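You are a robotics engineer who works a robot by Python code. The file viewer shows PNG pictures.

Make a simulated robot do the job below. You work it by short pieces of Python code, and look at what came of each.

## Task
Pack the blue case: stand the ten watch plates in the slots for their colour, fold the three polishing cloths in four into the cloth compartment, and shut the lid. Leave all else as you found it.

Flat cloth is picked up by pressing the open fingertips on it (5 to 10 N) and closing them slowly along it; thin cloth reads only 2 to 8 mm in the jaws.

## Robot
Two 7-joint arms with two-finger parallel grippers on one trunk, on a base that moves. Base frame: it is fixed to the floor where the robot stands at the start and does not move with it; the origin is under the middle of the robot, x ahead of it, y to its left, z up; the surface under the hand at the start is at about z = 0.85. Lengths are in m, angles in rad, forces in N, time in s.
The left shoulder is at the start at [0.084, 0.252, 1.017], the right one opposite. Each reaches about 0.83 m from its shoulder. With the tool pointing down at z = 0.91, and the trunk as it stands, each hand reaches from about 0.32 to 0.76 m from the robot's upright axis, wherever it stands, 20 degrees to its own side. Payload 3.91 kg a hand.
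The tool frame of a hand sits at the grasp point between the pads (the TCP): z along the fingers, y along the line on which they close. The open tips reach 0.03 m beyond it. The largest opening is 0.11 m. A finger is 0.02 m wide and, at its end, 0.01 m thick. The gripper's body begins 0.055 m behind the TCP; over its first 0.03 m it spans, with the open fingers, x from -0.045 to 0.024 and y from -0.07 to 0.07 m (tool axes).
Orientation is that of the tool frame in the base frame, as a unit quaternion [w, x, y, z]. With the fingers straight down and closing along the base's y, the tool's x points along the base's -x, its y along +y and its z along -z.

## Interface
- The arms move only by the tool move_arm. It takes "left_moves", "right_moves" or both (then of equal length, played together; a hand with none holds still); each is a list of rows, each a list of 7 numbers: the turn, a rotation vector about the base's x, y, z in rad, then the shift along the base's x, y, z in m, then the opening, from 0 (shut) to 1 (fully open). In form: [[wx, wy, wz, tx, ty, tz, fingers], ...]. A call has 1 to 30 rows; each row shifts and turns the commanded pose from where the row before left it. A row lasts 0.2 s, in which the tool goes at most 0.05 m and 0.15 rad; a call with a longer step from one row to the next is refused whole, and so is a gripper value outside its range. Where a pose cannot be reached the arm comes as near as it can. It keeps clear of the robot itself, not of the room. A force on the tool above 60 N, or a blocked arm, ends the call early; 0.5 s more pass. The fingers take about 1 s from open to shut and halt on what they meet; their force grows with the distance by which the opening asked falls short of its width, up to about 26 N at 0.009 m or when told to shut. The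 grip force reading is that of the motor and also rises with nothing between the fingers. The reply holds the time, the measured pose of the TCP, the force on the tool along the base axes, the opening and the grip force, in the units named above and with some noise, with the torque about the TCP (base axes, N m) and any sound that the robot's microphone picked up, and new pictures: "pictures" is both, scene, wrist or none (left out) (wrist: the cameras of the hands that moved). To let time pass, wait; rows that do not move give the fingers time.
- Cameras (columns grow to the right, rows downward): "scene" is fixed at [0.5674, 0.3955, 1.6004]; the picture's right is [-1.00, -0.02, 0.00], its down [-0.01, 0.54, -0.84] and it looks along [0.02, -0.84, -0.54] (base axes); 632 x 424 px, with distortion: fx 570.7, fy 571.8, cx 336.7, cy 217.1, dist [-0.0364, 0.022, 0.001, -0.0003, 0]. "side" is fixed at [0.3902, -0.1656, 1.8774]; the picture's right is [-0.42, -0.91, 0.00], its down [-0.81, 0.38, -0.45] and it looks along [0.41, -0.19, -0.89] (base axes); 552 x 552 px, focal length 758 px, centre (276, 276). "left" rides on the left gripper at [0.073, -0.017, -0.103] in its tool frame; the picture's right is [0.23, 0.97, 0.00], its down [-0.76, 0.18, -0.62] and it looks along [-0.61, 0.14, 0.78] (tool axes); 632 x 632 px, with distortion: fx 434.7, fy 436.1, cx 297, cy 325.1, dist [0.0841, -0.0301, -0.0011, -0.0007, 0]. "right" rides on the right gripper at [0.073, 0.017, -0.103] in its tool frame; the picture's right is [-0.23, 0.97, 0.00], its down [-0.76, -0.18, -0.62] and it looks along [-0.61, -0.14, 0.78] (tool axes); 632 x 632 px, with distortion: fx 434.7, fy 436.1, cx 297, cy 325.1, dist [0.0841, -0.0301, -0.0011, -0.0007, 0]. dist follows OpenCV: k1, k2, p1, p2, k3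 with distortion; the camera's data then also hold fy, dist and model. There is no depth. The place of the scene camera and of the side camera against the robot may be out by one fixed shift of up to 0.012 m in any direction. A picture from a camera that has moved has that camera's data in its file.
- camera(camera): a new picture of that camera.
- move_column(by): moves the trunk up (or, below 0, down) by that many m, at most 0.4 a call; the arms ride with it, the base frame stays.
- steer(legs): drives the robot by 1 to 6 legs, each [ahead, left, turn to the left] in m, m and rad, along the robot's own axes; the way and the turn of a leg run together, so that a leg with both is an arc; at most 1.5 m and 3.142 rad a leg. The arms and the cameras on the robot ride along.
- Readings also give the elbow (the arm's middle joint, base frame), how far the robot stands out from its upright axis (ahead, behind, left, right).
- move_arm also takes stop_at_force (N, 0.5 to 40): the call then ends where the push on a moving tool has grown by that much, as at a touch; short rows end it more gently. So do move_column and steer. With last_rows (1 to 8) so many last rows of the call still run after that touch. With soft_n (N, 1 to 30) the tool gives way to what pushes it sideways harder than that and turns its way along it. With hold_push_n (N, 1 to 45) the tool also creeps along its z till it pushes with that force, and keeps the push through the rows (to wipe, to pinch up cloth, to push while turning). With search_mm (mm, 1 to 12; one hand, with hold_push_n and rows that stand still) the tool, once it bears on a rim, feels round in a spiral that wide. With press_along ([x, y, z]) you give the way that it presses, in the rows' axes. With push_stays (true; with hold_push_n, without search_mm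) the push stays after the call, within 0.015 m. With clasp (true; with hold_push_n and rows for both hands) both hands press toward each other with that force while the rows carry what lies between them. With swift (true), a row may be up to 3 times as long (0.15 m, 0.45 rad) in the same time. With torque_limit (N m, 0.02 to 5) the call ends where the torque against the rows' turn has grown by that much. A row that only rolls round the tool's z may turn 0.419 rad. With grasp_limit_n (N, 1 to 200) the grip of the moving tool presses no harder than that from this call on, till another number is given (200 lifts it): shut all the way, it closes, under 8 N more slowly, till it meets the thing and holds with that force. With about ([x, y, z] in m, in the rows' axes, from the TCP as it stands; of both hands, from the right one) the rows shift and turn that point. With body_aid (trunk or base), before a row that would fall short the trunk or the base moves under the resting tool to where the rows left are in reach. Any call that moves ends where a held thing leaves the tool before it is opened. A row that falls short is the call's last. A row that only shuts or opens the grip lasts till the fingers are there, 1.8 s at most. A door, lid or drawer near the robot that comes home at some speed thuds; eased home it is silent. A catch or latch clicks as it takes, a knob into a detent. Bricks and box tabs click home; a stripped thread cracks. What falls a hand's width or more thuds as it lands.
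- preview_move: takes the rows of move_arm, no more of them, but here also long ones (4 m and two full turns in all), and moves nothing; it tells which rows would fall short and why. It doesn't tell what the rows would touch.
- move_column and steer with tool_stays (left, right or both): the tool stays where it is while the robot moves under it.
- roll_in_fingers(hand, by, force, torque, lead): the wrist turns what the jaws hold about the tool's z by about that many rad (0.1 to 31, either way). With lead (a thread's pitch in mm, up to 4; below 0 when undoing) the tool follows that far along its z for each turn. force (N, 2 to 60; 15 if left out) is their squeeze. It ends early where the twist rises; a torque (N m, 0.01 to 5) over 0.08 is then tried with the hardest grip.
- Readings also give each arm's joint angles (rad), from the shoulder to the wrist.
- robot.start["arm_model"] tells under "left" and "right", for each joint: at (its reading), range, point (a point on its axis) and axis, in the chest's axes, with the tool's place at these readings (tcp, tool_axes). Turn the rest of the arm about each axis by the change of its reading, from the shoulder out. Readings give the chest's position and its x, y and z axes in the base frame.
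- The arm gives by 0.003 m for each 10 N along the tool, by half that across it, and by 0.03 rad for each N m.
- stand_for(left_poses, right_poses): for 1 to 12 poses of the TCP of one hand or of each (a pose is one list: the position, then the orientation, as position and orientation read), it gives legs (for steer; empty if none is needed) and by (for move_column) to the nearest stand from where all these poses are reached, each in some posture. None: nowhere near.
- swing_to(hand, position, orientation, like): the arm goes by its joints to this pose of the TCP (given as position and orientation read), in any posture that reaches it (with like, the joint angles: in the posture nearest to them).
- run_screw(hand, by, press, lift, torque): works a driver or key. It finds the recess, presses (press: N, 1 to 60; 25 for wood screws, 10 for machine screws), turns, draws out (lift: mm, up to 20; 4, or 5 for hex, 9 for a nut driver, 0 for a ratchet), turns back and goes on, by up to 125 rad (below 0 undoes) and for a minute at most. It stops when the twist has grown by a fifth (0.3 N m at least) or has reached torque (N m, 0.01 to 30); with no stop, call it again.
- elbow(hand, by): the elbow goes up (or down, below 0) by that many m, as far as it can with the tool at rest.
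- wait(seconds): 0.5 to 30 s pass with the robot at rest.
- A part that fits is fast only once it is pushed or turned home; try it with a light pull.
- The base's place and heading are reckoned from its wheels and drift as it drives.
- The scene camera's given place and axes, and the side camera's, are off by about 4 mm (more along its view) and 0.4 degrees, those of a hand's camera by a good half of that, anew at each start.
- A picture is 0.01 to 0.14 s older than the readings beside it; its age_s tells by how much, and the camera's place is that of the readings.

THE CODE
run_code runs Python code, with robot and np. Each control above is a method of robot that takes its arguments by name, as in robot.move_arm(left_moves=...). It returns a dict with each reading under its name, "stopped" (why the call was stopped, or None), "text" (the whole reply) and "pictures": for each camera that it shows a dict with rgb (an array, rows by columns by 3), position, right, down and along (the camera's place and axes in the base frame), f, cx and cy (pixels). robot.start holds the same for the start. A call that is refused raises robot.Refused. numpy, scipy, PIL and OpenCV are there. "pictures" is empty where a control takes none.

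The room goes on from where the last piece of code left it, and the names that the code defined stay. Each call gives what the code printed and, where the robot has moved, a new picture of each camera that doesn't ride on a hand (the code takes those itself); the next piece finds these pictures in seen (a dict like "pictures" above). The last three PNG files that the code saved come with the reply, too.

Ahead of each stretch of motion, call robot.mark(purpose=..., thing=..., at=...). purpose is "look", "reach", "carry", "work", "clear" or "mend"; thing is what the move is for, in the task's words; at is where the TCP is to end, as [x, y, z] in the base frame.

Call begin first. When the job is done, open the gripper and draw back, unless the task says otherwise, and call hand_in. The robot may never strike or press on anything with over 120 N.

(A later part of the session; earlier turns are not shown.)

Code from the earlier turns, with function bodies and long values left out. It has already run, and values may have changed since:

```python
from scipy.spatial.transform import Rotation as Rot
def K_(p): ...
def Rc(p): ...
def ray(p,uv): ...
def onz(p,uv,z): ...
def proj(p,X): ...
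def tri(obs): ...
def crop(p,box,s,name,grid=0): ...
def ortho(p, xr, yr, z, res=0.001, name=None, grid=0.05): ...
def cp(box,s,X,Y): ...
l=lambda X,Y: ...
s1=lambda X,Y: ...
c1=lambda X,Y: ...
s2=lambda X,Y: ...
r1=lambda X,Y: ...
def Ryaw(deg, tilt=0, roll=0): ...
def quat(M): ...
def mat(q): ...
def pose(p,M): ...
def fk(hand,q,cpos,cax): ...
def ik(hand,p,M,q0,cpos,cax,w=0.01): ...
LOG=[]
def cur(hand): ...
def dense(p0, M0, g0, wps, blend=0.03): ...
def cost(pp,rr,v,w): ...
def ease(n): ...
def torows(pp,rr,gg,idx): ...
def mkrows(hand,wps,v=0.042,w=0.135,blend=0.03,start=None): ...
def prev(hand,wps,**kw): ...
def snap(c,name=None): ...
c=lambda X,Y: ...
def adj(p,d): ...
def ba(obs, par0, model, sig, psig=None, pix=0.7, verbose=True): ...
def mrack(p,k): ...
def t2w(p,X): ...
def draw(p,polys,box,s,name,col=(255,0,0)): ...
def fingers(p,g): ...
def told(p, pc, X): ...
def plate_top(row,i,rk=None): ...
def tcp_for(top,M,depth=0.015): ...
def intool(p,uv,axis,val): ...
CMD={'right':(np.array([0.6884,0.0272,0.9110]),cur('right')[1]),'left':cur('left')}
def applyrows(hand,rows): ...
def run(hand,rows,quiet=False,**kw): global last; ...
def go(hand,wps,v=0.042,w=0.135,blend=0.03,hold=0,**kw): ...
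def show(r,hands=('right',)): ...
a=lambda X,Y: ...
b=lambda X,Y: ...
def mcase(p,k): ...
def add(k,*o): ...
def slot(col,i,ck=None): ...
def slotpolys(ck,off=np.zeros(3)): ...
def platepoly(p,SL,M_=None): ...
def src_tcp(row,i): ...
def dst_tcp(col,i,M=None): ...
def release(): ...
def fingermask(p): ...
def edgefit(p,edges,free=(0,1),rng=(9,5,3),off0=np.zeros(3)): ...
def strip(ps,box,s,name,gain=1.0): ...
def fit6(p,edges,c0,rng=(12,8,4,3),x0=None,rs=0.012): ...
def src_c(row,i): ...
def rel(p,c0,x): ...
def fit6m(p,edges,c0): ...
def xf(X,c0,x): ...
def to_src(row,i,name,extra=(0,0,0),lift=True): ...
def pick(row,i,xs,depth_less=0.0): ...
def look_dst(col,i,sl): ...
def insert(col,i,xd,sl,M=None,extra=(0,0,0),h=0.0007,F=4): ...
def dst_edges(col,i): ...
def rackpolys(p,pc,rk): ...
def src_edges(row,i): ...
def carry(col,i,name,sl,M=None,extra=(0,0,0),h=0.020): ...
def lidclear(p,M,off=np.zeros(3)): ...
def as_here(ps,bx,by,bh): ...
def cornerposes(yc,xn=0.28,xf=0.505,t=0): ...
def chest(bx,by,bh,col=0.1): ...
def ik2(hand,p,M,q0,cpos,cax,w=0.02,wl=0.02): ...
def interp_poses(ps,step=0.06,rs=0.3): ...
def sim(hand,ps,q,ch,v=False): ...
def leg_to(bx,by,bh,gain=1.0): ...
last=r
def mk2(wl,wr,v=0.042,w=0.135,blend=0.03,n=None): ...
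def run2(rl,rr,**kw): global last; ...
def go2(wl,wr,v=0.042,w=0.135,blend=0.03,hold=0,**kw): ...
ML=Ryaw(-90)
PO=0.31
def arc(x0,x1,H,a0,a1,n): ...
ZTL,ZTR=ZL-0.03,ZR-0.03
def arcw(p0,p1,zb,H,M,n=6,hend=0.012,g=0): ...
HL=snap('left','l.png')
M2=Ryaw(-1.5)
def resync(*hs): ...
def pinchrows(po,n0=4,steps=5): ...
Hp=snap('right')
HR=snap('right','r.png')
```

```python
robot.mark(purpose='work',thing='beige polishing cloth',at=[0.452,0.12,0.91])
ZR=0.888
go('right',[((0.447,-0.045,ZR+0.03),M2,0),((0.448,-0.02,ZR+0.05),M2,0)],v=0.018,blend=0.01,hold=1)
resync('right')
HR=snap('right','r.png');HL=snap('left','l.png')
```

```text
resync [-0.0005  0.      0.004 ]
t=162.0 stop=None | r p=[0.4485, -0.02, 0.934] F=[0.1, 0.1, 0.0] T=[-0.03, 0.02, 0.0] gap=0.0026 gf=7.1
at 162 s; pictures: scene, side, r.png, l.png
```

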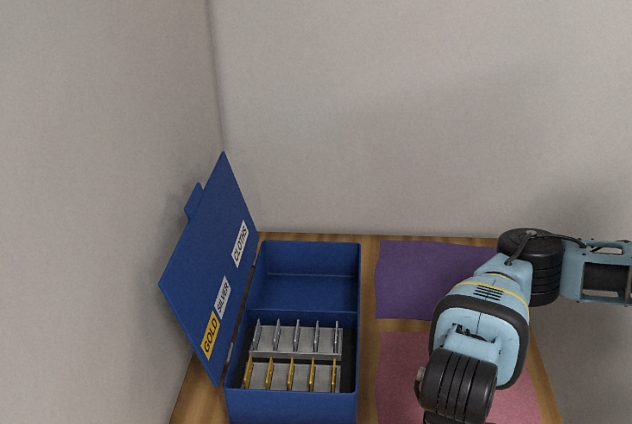

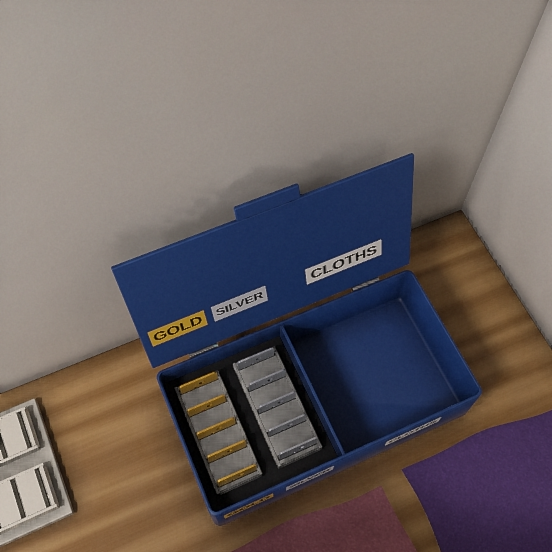

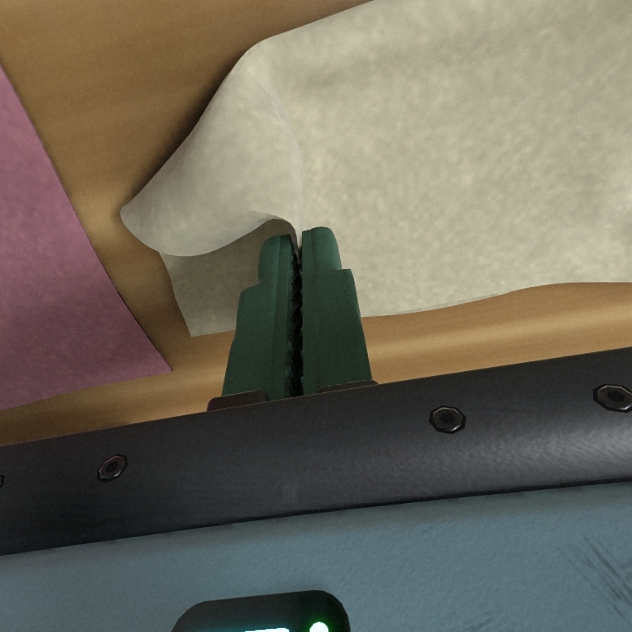

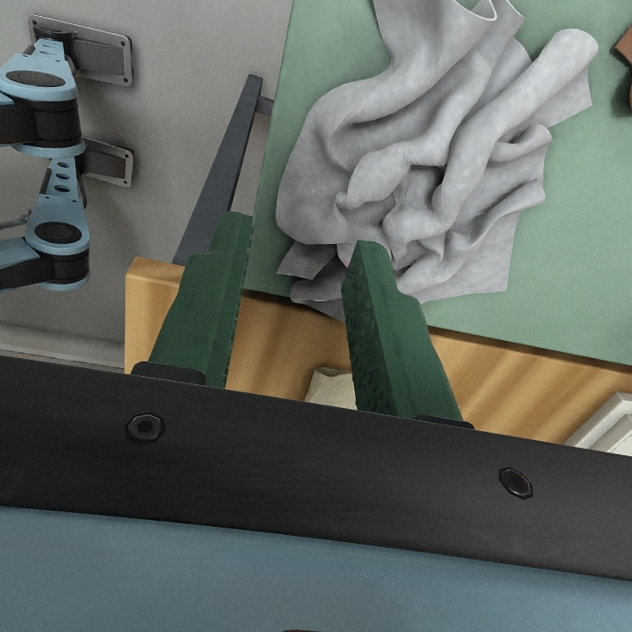

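```python
ortho(HR,(0.34,0.56),(-0.14,0.12),ZTR+0.001,0.0003,'b.png',grid=0.02);
for r_ in LOG[-5:]:
    print(r_['time'],r_['right_position'],Rot.from_matrix(mat(r_['right_orientation'])@M2.T).as_rotvec(),r_['right_contact_force'],r_['right_wrist_torque'])
```

```text
151.3 [0.4449, -0.0638, 0.9215] [ 0.006   0.0019 -0.0058] [0.1, 0.0, 0.0] [0.0, 0.01, 0.0]
152.4 [0.4462, -0.0641, 0.8933] [ 0.006   0.0019 -0.0018] [0.1, 0.1, -0.2] [-0.02, 0.02, 0.0]
153.5 [0.4459, -0.064, 0.8895] [-0.0001 -0.004  -0.0038] [-0.8, 0.0, 8.3] [-0.21, 0.01, -0.01]
160.5 [0.4456, -0.0641, 0.8894] [-0.0041 -0.0079  0.0022] [-0.1, -1.0, 7.9] [-0.07, 0.02, -0.01]
162.0 [0.4485, -0.02, 0.934] [0.0021 0.01   0.0042] [0.1, 0.1, 0.0] [-0.03, 0.02, 0.0]
at 162 s; pictures: b.png
```

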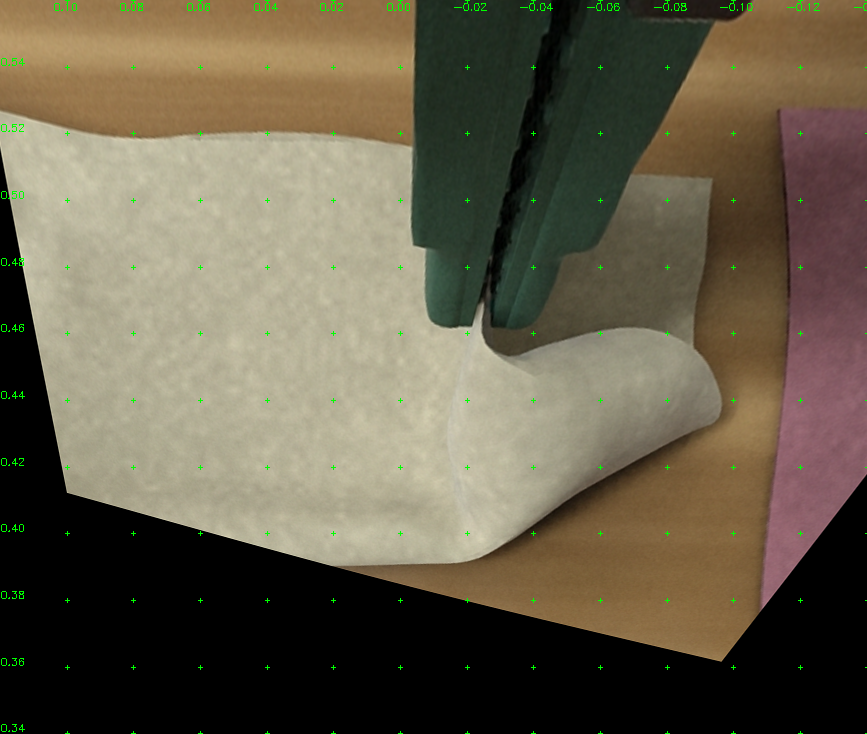

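```python
robot.mark(purpose='mend',thing='beige polishing cloth',at=[0.445,-0.064,0.895])
M2b=Rot.from_rotvec([-0.016,0,0]).as_matrix()@M2
go('right',[((0.445,-0.048,ZR+0.03),M2b,0),((0.443,-0.066,ZR+0.008),M2b,0)],v=0.018,blend=0.01)
run('right',[[0,0,0,0,0,0,0.42]])
HR=snap('right','r.png')
```

```text
t=163.5 stop=None | r p=[0.4433, -0.0661, 0.8985] F=[0.7, 0.0, 5.7] T=[-0.02, 0.01, 0.0] gap=0.0026 gf=7.4
t=165.1 stop=None | r p=[0.4432, -0.0665, 0.8993] F=[0.0, 0.2, -0.1] T=[-0.02, 0.0, 0.0] gap=0.0461 gf=0.1
at 165 s; pictures: scene, side, r.png
```

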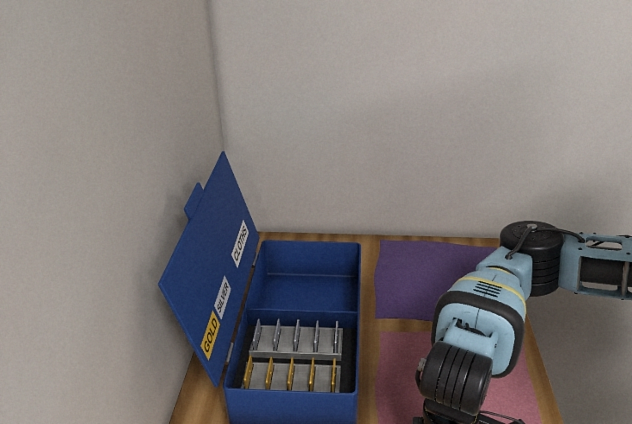

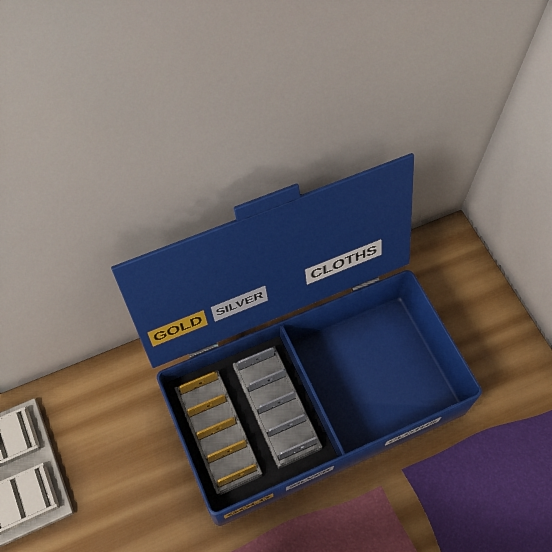

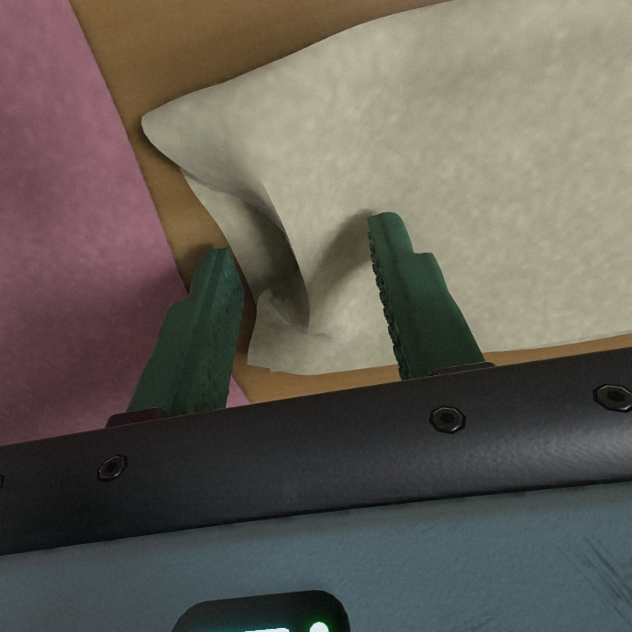

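```python
resync('right')
crop(HR,(120,80,440,400),3,'a.png',20)
ortho(HR,(0.36,0.55),(-0.13,0.02),ZTR+0.001,0.0002,'b.png',grid=0.02);
print(last['right_orientation'],Rot.from_matrix(cur('right')[1]@M2.T).as_rotvec())
```

```text
[0.0, 0.017, 1.0, -0.007] [-0.014   0.0002 -0.0078]
at 165 s; pictures: a.png, b.png
```

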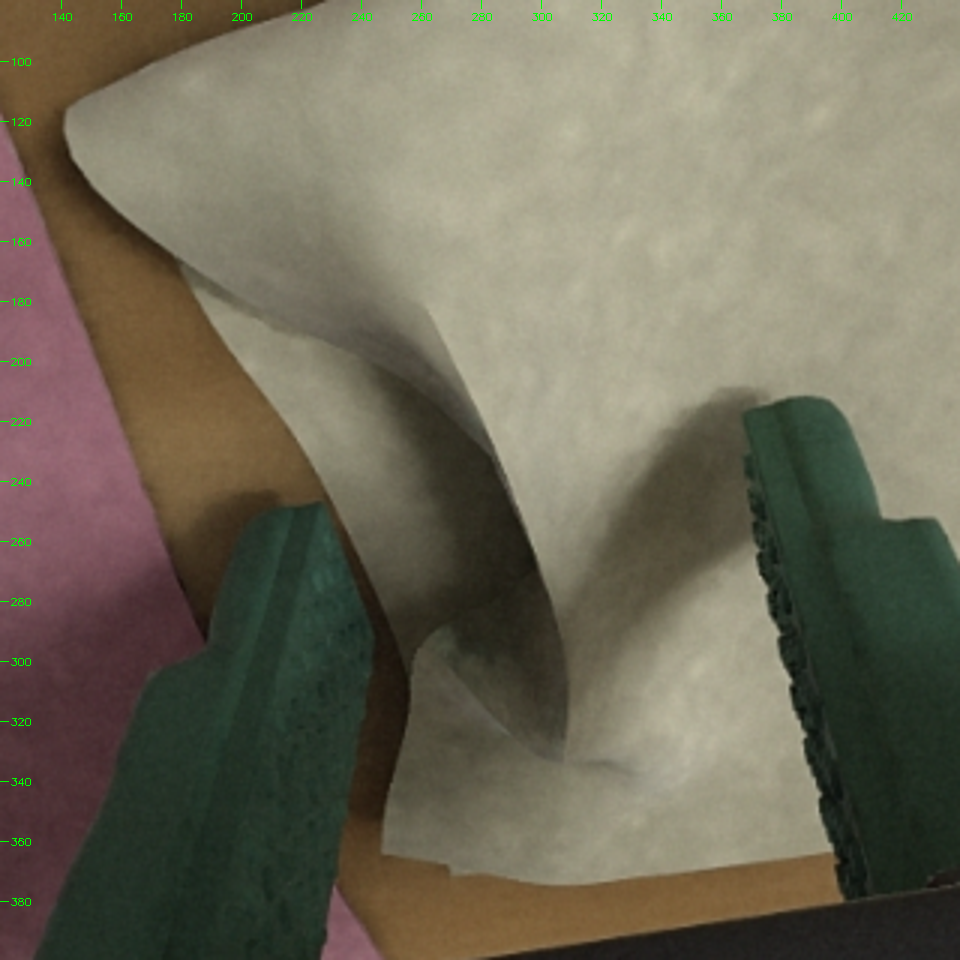

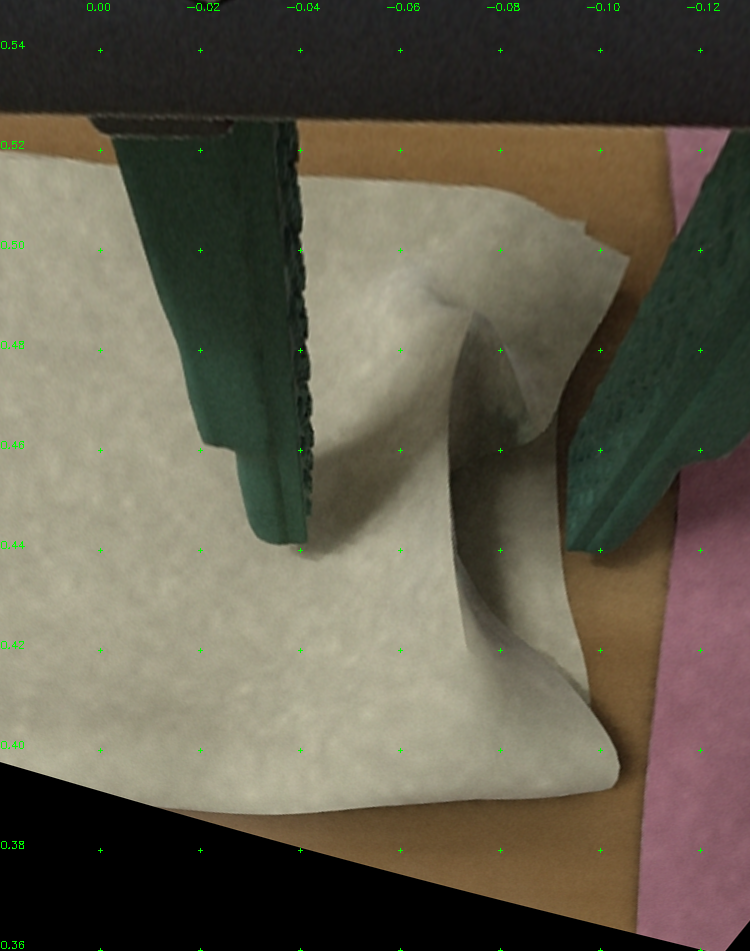

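```python
M2c=Rot.from_rotvec([0.004,0,0]).as_matrix()@M2
go('right',[((0.443,-0.059,0.894),M2c,0.42)],v=0.02)
r=run('right',[[0,0,0,0,0,0,0.42]]*5,hold_push_n=9)
print(Rot.from_matrix(cur('right')[1]@M2.T).as_rotvec())
HR=snap('right');crop(HR,(120,80,440,400),3,'a.png',20)
```

```text
t=165.6 stop=None | r p=[0.443, -0.0579, 0.8909] F=[0.3, 0.0, -0.2] T=[-0.01, 0.04, 0.0] gap=0.0461 gf=0.1
resync [ 0.0001 -0.0008  0.005 ]
t=166.7 stop=None | r p=[0.4429, -0.0582, 0.889] F=[-0.3, 0.4, 9.9] T=[-0.02, 0.03, -0.01] gap=0.0461 gf=0.0
[ 0.0079 -0.0041 -0.0078]
at 167 s; pictures: scene, side, a.png
```

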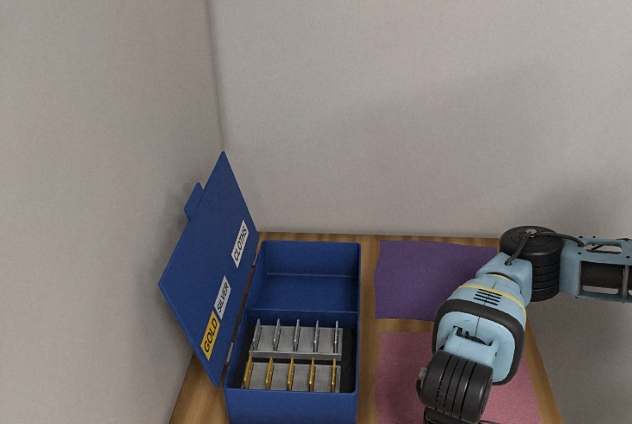

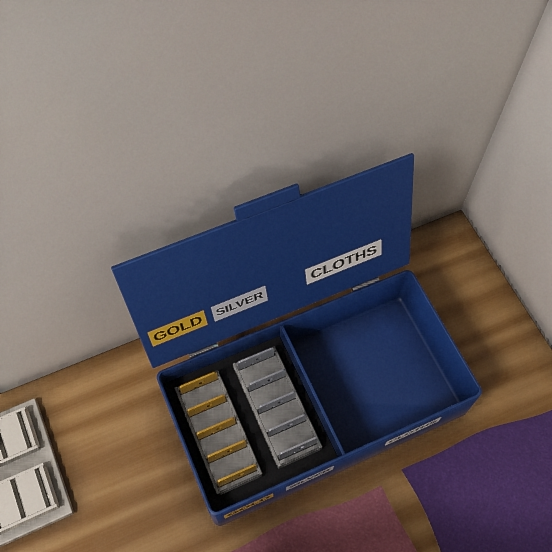

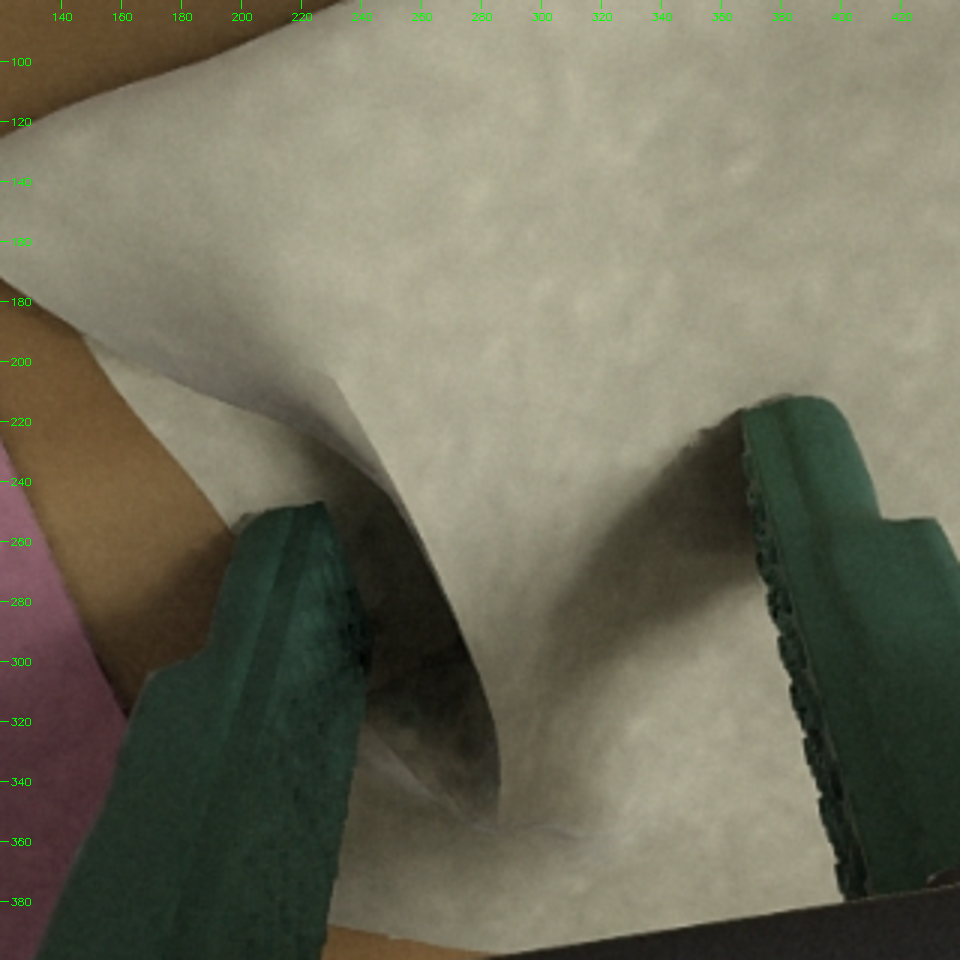

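```python
rows=[[0,0,0,0,0,0,float(g)] for g in (0.32,0.22,0.12,0.0)]
r=run('right',rows,hold_push_n=9)
HR=snap('right','r.png');crop(HR,(120,80,440,400),3,'a.png',20)
```

```text
resync [ 0.0001 -0.0005 -0.0001]
t=173.1 stop=None | r p=[0.4428, -0.0577, 0.8891] F=[-0.1, 1.3, 7.5] T=[0.02, -0.03, 0.01] gap=0.0038 gf=4.6
at 173 s; pictures: scene, side, r.png, a.png
```

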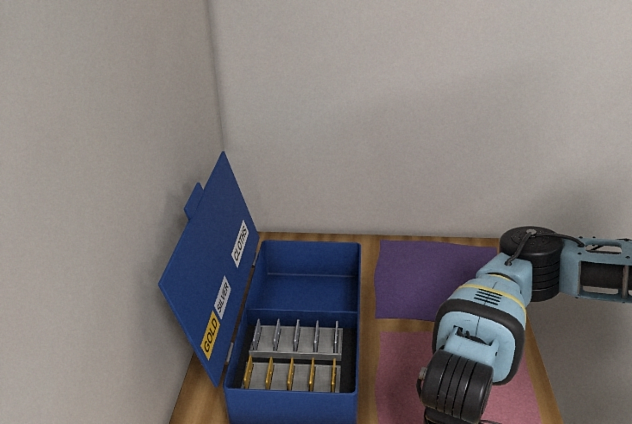

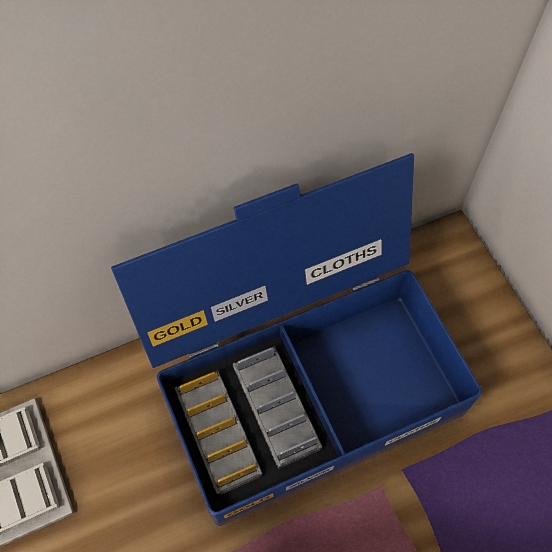

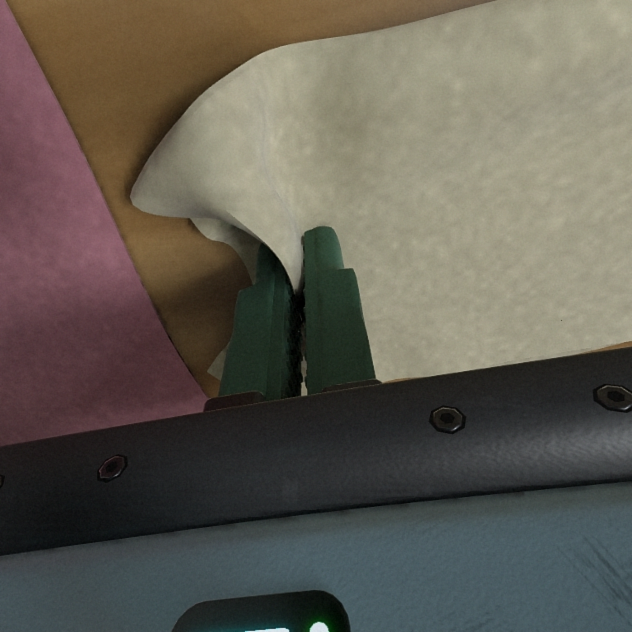

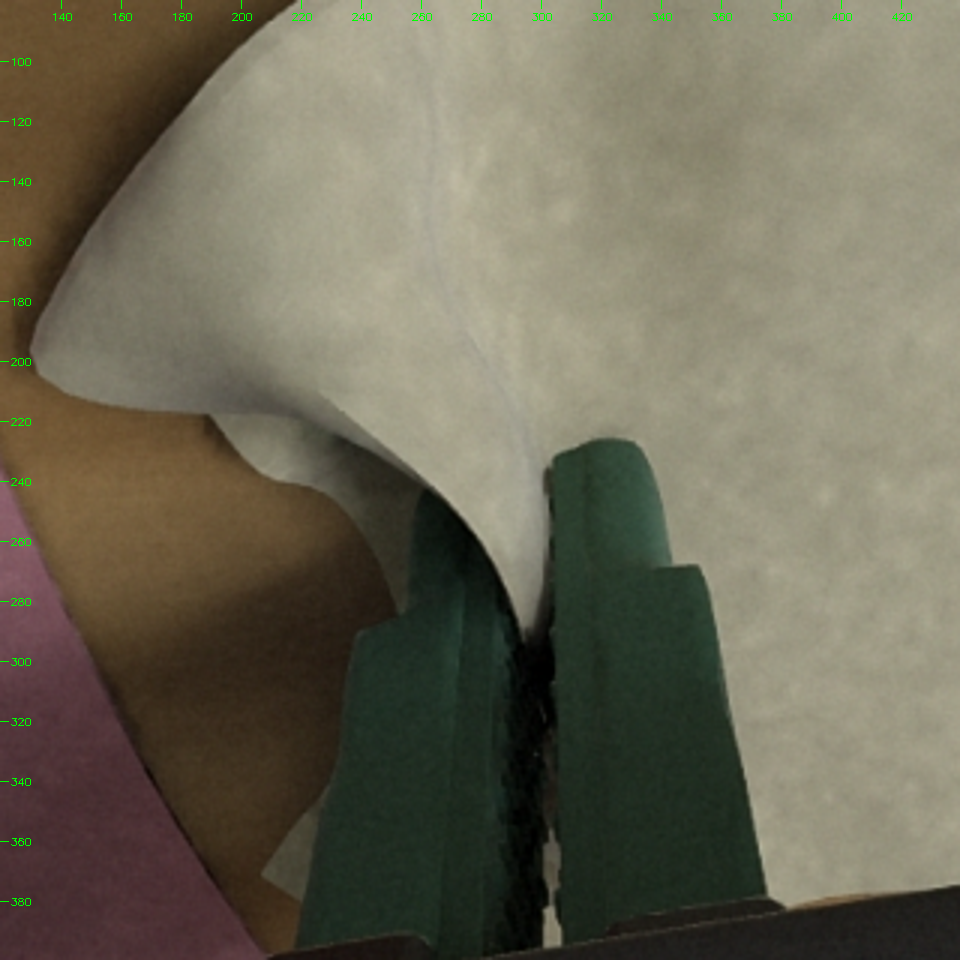

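```python
robot.mark(purpose='work',thing='beige polishing cloth',at=[0.452,0.10,0.91])
CMD['right']=(cur('right')[0]-[0,0,0.003],CMD['right'][1])
go('right',[((0.445,-0.04,ZR+0.03),M2,0),((0.448,0.0,ZR+0.058),M2,0)],v=0.018,blend=0.01,hold=1)
HR=snap('right','r.png')
```

```text
t=174.7 stop=None | r p=[0.4475, -0.0013, 0.945] F=[0.0, -0.1, -0.5] T=[0.02, 0.01, 0.0] gap=0.0035 gf=3.0
at 175 s; pictures: scene, side, r.png
```

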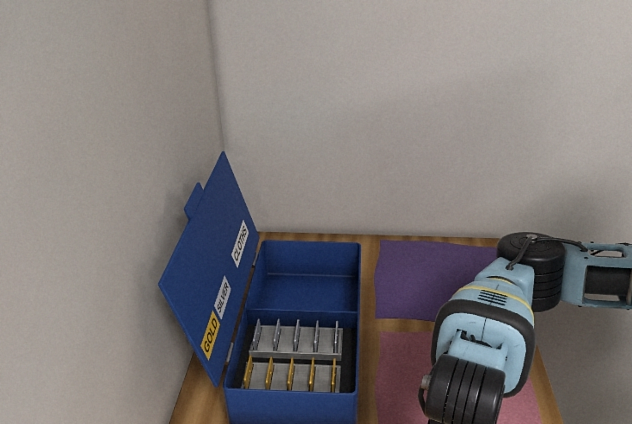

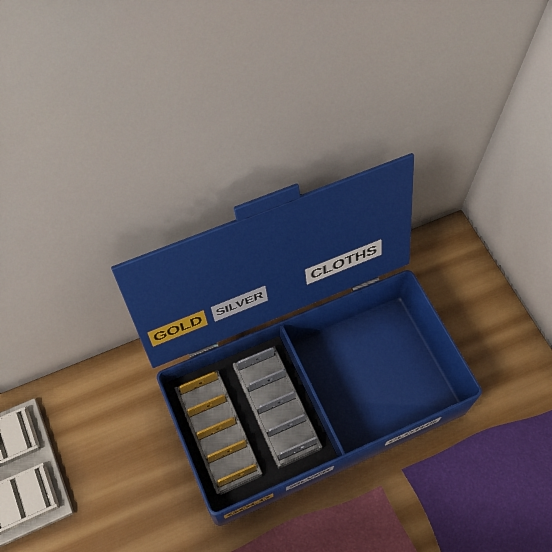

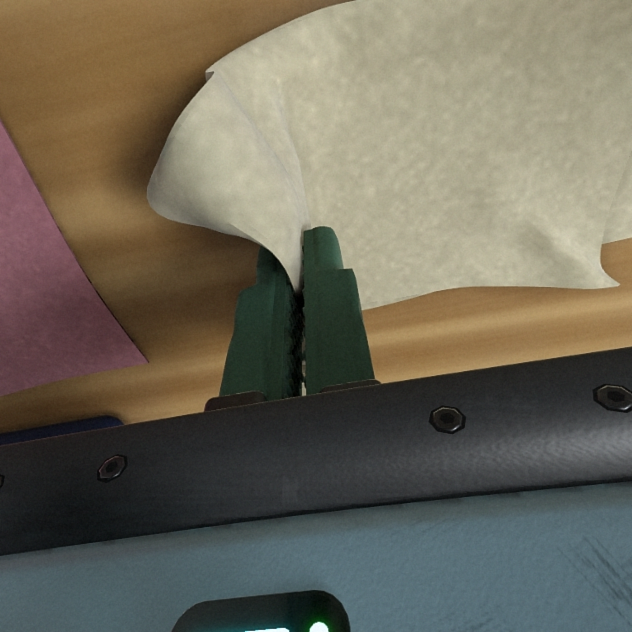

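```python
go('right',[((0.450,0.040,ZR+0.074),M2,0)],v=0.018,hold=1)
HR=snap('right','r.png')
ortho(HR,(0.34,0.56),(-0.08,0.2),ZTR+0.001,0.0003,'b.png',grid=0.02);
```

```text
t=175.9 stop=None | r p=[0.4494, 0.0393, 0.9601] F=[0.3, 0.2, -0.2] T=[-0.02, 0.04, -0.01] gap=0.0035 gf=3.6
at 176 s; pictures: scene, side, r.png, b.png
```

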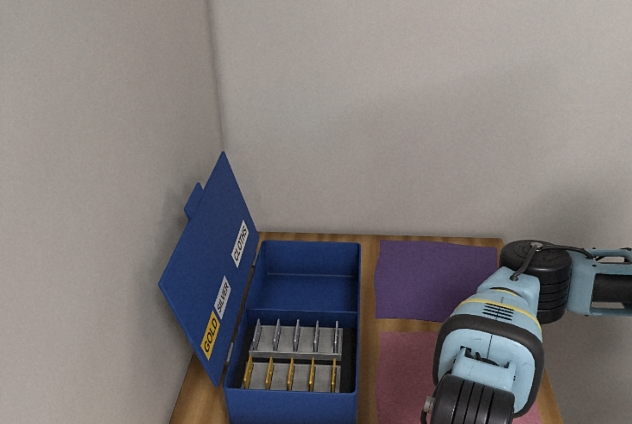

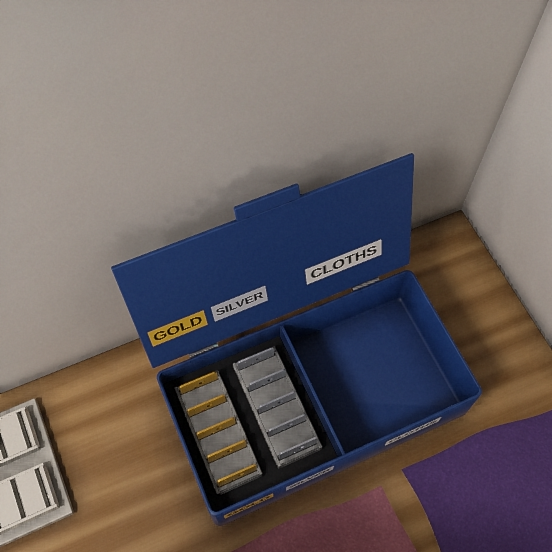

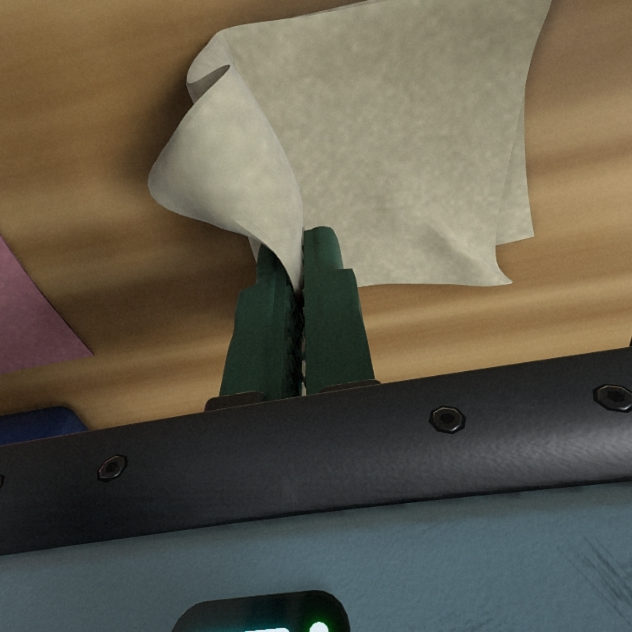

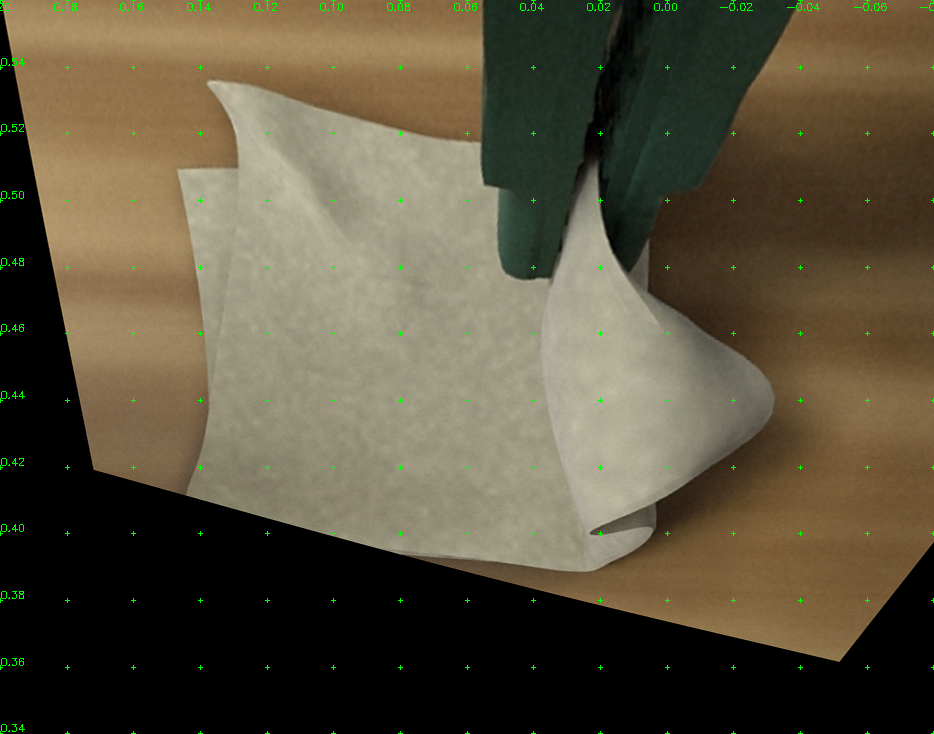

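```python
go('right',[((0.451,0.097,ZR+0.022),M2,0)],v=0.018,hold=1)
HR=snap('right','r.png')
ortho(HR,(0.34,0.56),(-0.08,0.2),ZTR+0.004,0.0003,'b.png',grid=0.02);
```

```text
t=177.8 stop=None | r p=[0.4505, 0.0957, 0.9082] F=[0.0, -0.1, -0.2] T=[0.0, 0.02, 0.0] gap=0.0035 gf=3.4
at 178 s; pictures: scene, side, r.png, b.png
```

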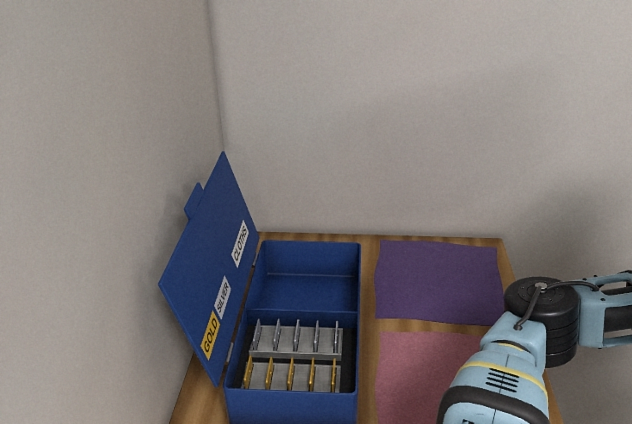

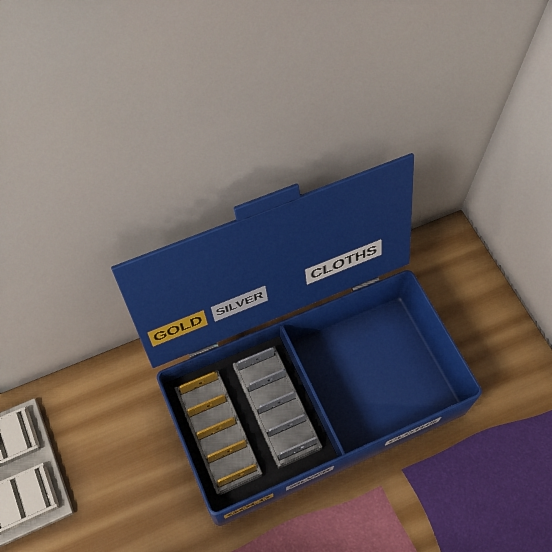

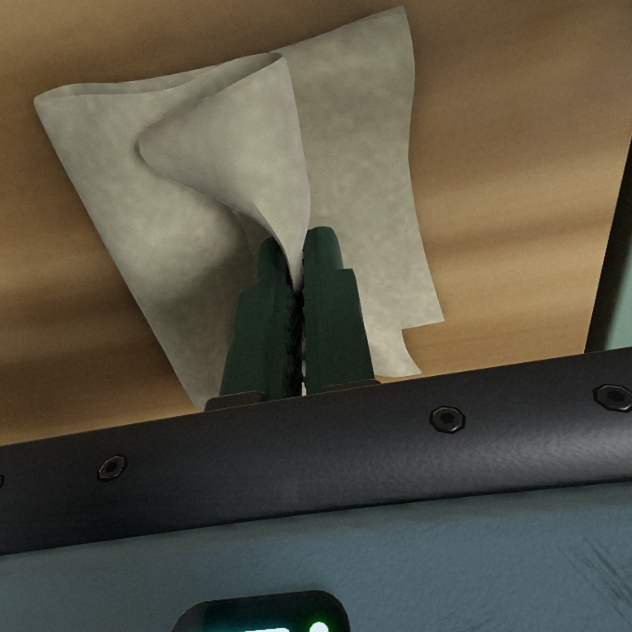

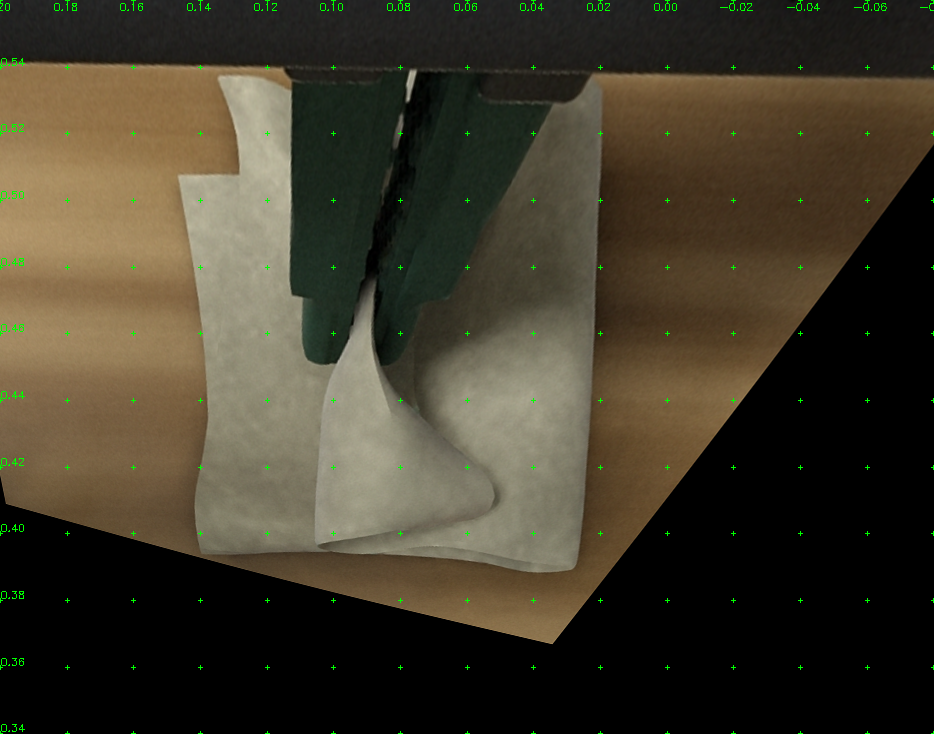

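```python
robot.mark(purpose='clear',thing='beige polishing cloth',at=[0.45,0.16,0.95])
rows=[[0,0,0,0,0.004,-0.004,0],[0,0,0,0,0.004,0,0.2],[0,0,0,-0.001,0.012,-0.002,0.22],[0,0,0,-0.001,0.014,0,0.22],[0,0,0,0,0.014,0,0.22],[0,0,0,0,0.014,0,0.22],[0,0,0,0,0.012,0.004,0.22],[0,0,0,0,0.0,0.025,0.25],[0,0,0,0,-0.025,0.03,0.3],[0,0,0,0,-0.03,0.01,0.31],[0,0,0,0,-0.02,0,0.31],[0,0,0,0,0,0,0.31]]
print(robot.preview_move(right_moves=rows)['text'])
run('right',rows)
HR=snap('right','r.png')
ortho(HR,(0.34,0.56),(-0.08,0.2),ZTR+0.004,0.0003,'b.png',grid=0.02);
```

```text
every row is in reach
t=180.8 stop=None | r p=[0.4486, 0.0952, 0.9717] F=[0.2, 0.3, -0.2] T=[-0.04, 0.03, 0.0] gap=0.0330 gf=0.0
at 181 s; pictures: scene, side, r.png, b.png
```

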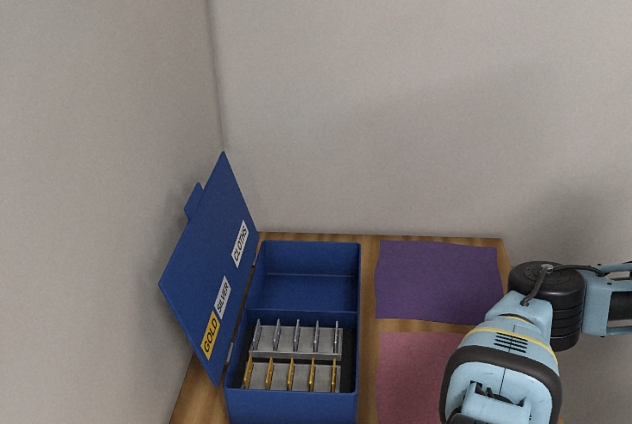

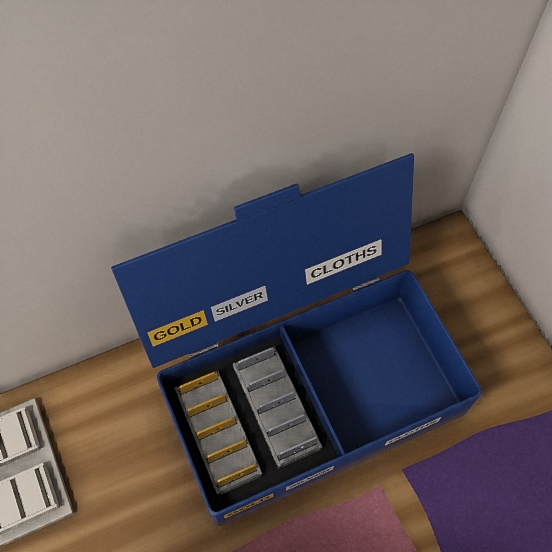

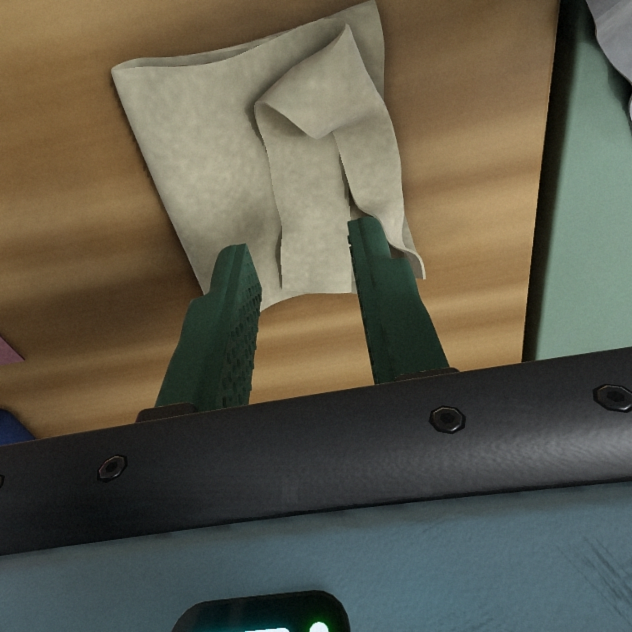

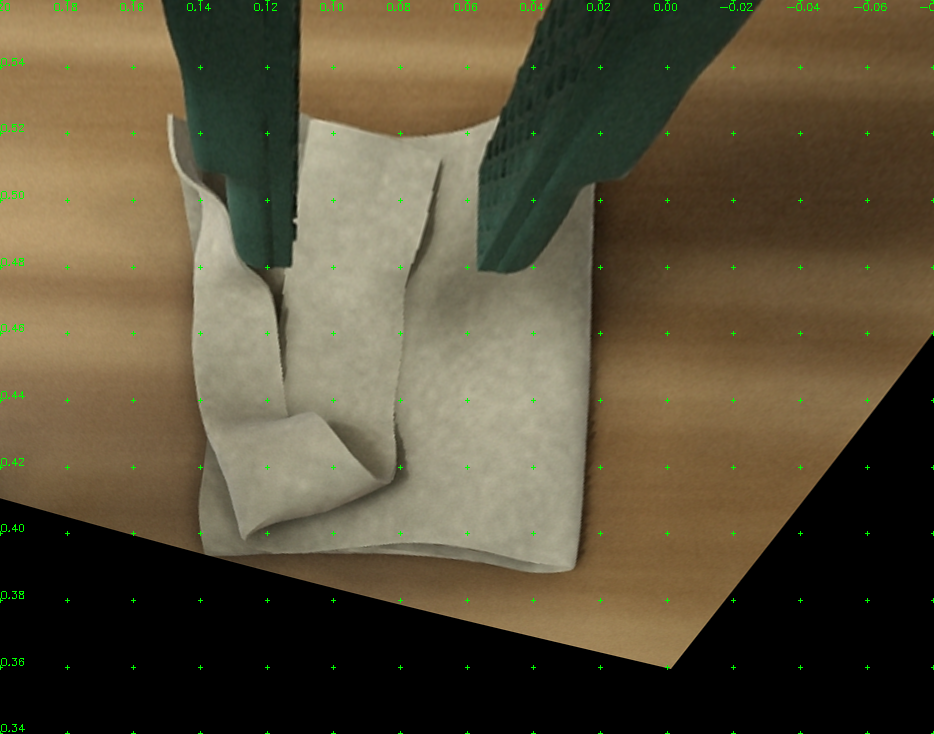

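```python
resync('right')
robot.mark(purpose='reach',thing='beige polishing cloth',at=[0.453,0.049,0.892])
ML2=Rot.from_rotvec([-0.014,0,0]).as_matrix()@Ryaw(-1.5)
PO2=0.345
go('right',[((0.453,0.049,0.93),ML2,PO2),((0.453,0.049,0.899),ML2,PO2)],v=0.025,blend=0.02)
r=run('right',[[0,0,0,0,0,0,PO2]]*5,hold_push_n=10)
print(Rot.from_matrix(cur('right')[1]@M2.T).as_rotvec())
HR=snap('right','r.png')
```

```text
t=182.1 stop=None | r p=[0.453, 0.0483, 0.899] F=[0.3, -0.2, 0.3] T=[-0.01, 0.04, 0.0] gap=0.0362 gf=0.0
resync [ 0.     -0.0001  0.008 ]
t=183.8 stop=None | r p=[0.453, 0.0491, 0.891] F=[1.4, -0.1, 9.7] T=[0.23, -0.03, -0.03] gap=0.0355 gf=0.2
[-0.016   0.0002  0.0022]
at 184 s; pictures: scene, side, r.png
```

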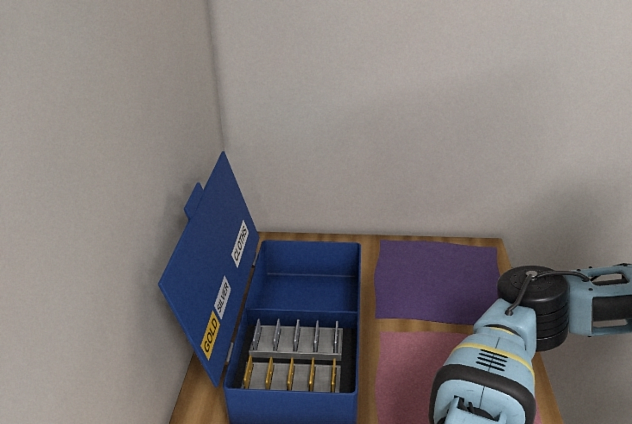

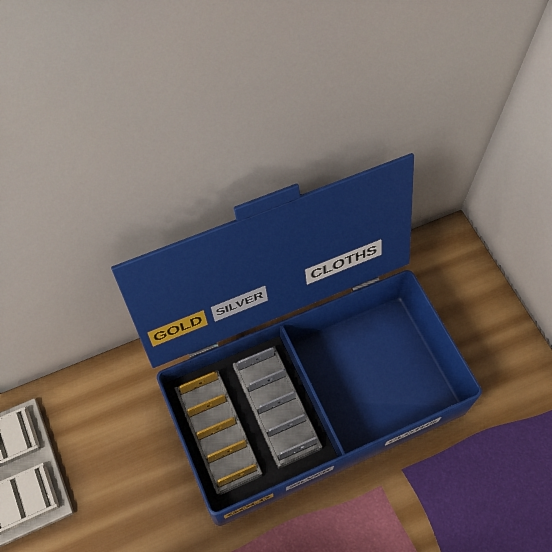

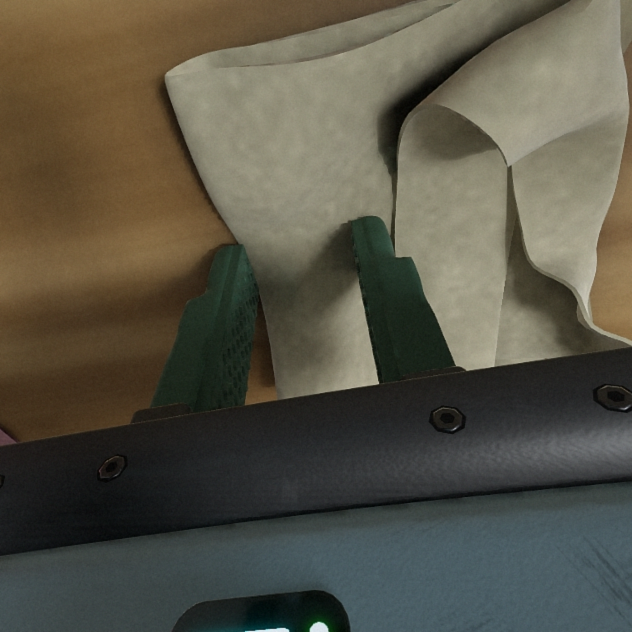

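```python
rows=[[0.035,0,0,0,-0.0012,-0.0007,PO2]]*2+[[0,0,0,0,0,0,PO2]]*2
r=run('right',rows,hold_push_n=9)
print(Rot.from_matrix(cur('right')[1]@M2.T).as_rotvec())
HR=snap('right');crop(HR,(150,120,450,400),3,'a.png',20)
```

```text
resync [ 0.      0.0004 -0.0004]
t=185.0 stop=None | r p=[0.453, 0.0463, 0.89] F=[-0.1, 0.1, 7.8] T=[-0.08, 0.03, 0.01] gap=0.0358 gf=1.1
[0.048  0.0034 0.0022]
at 185 s; pictures: scene, side, a.png
```

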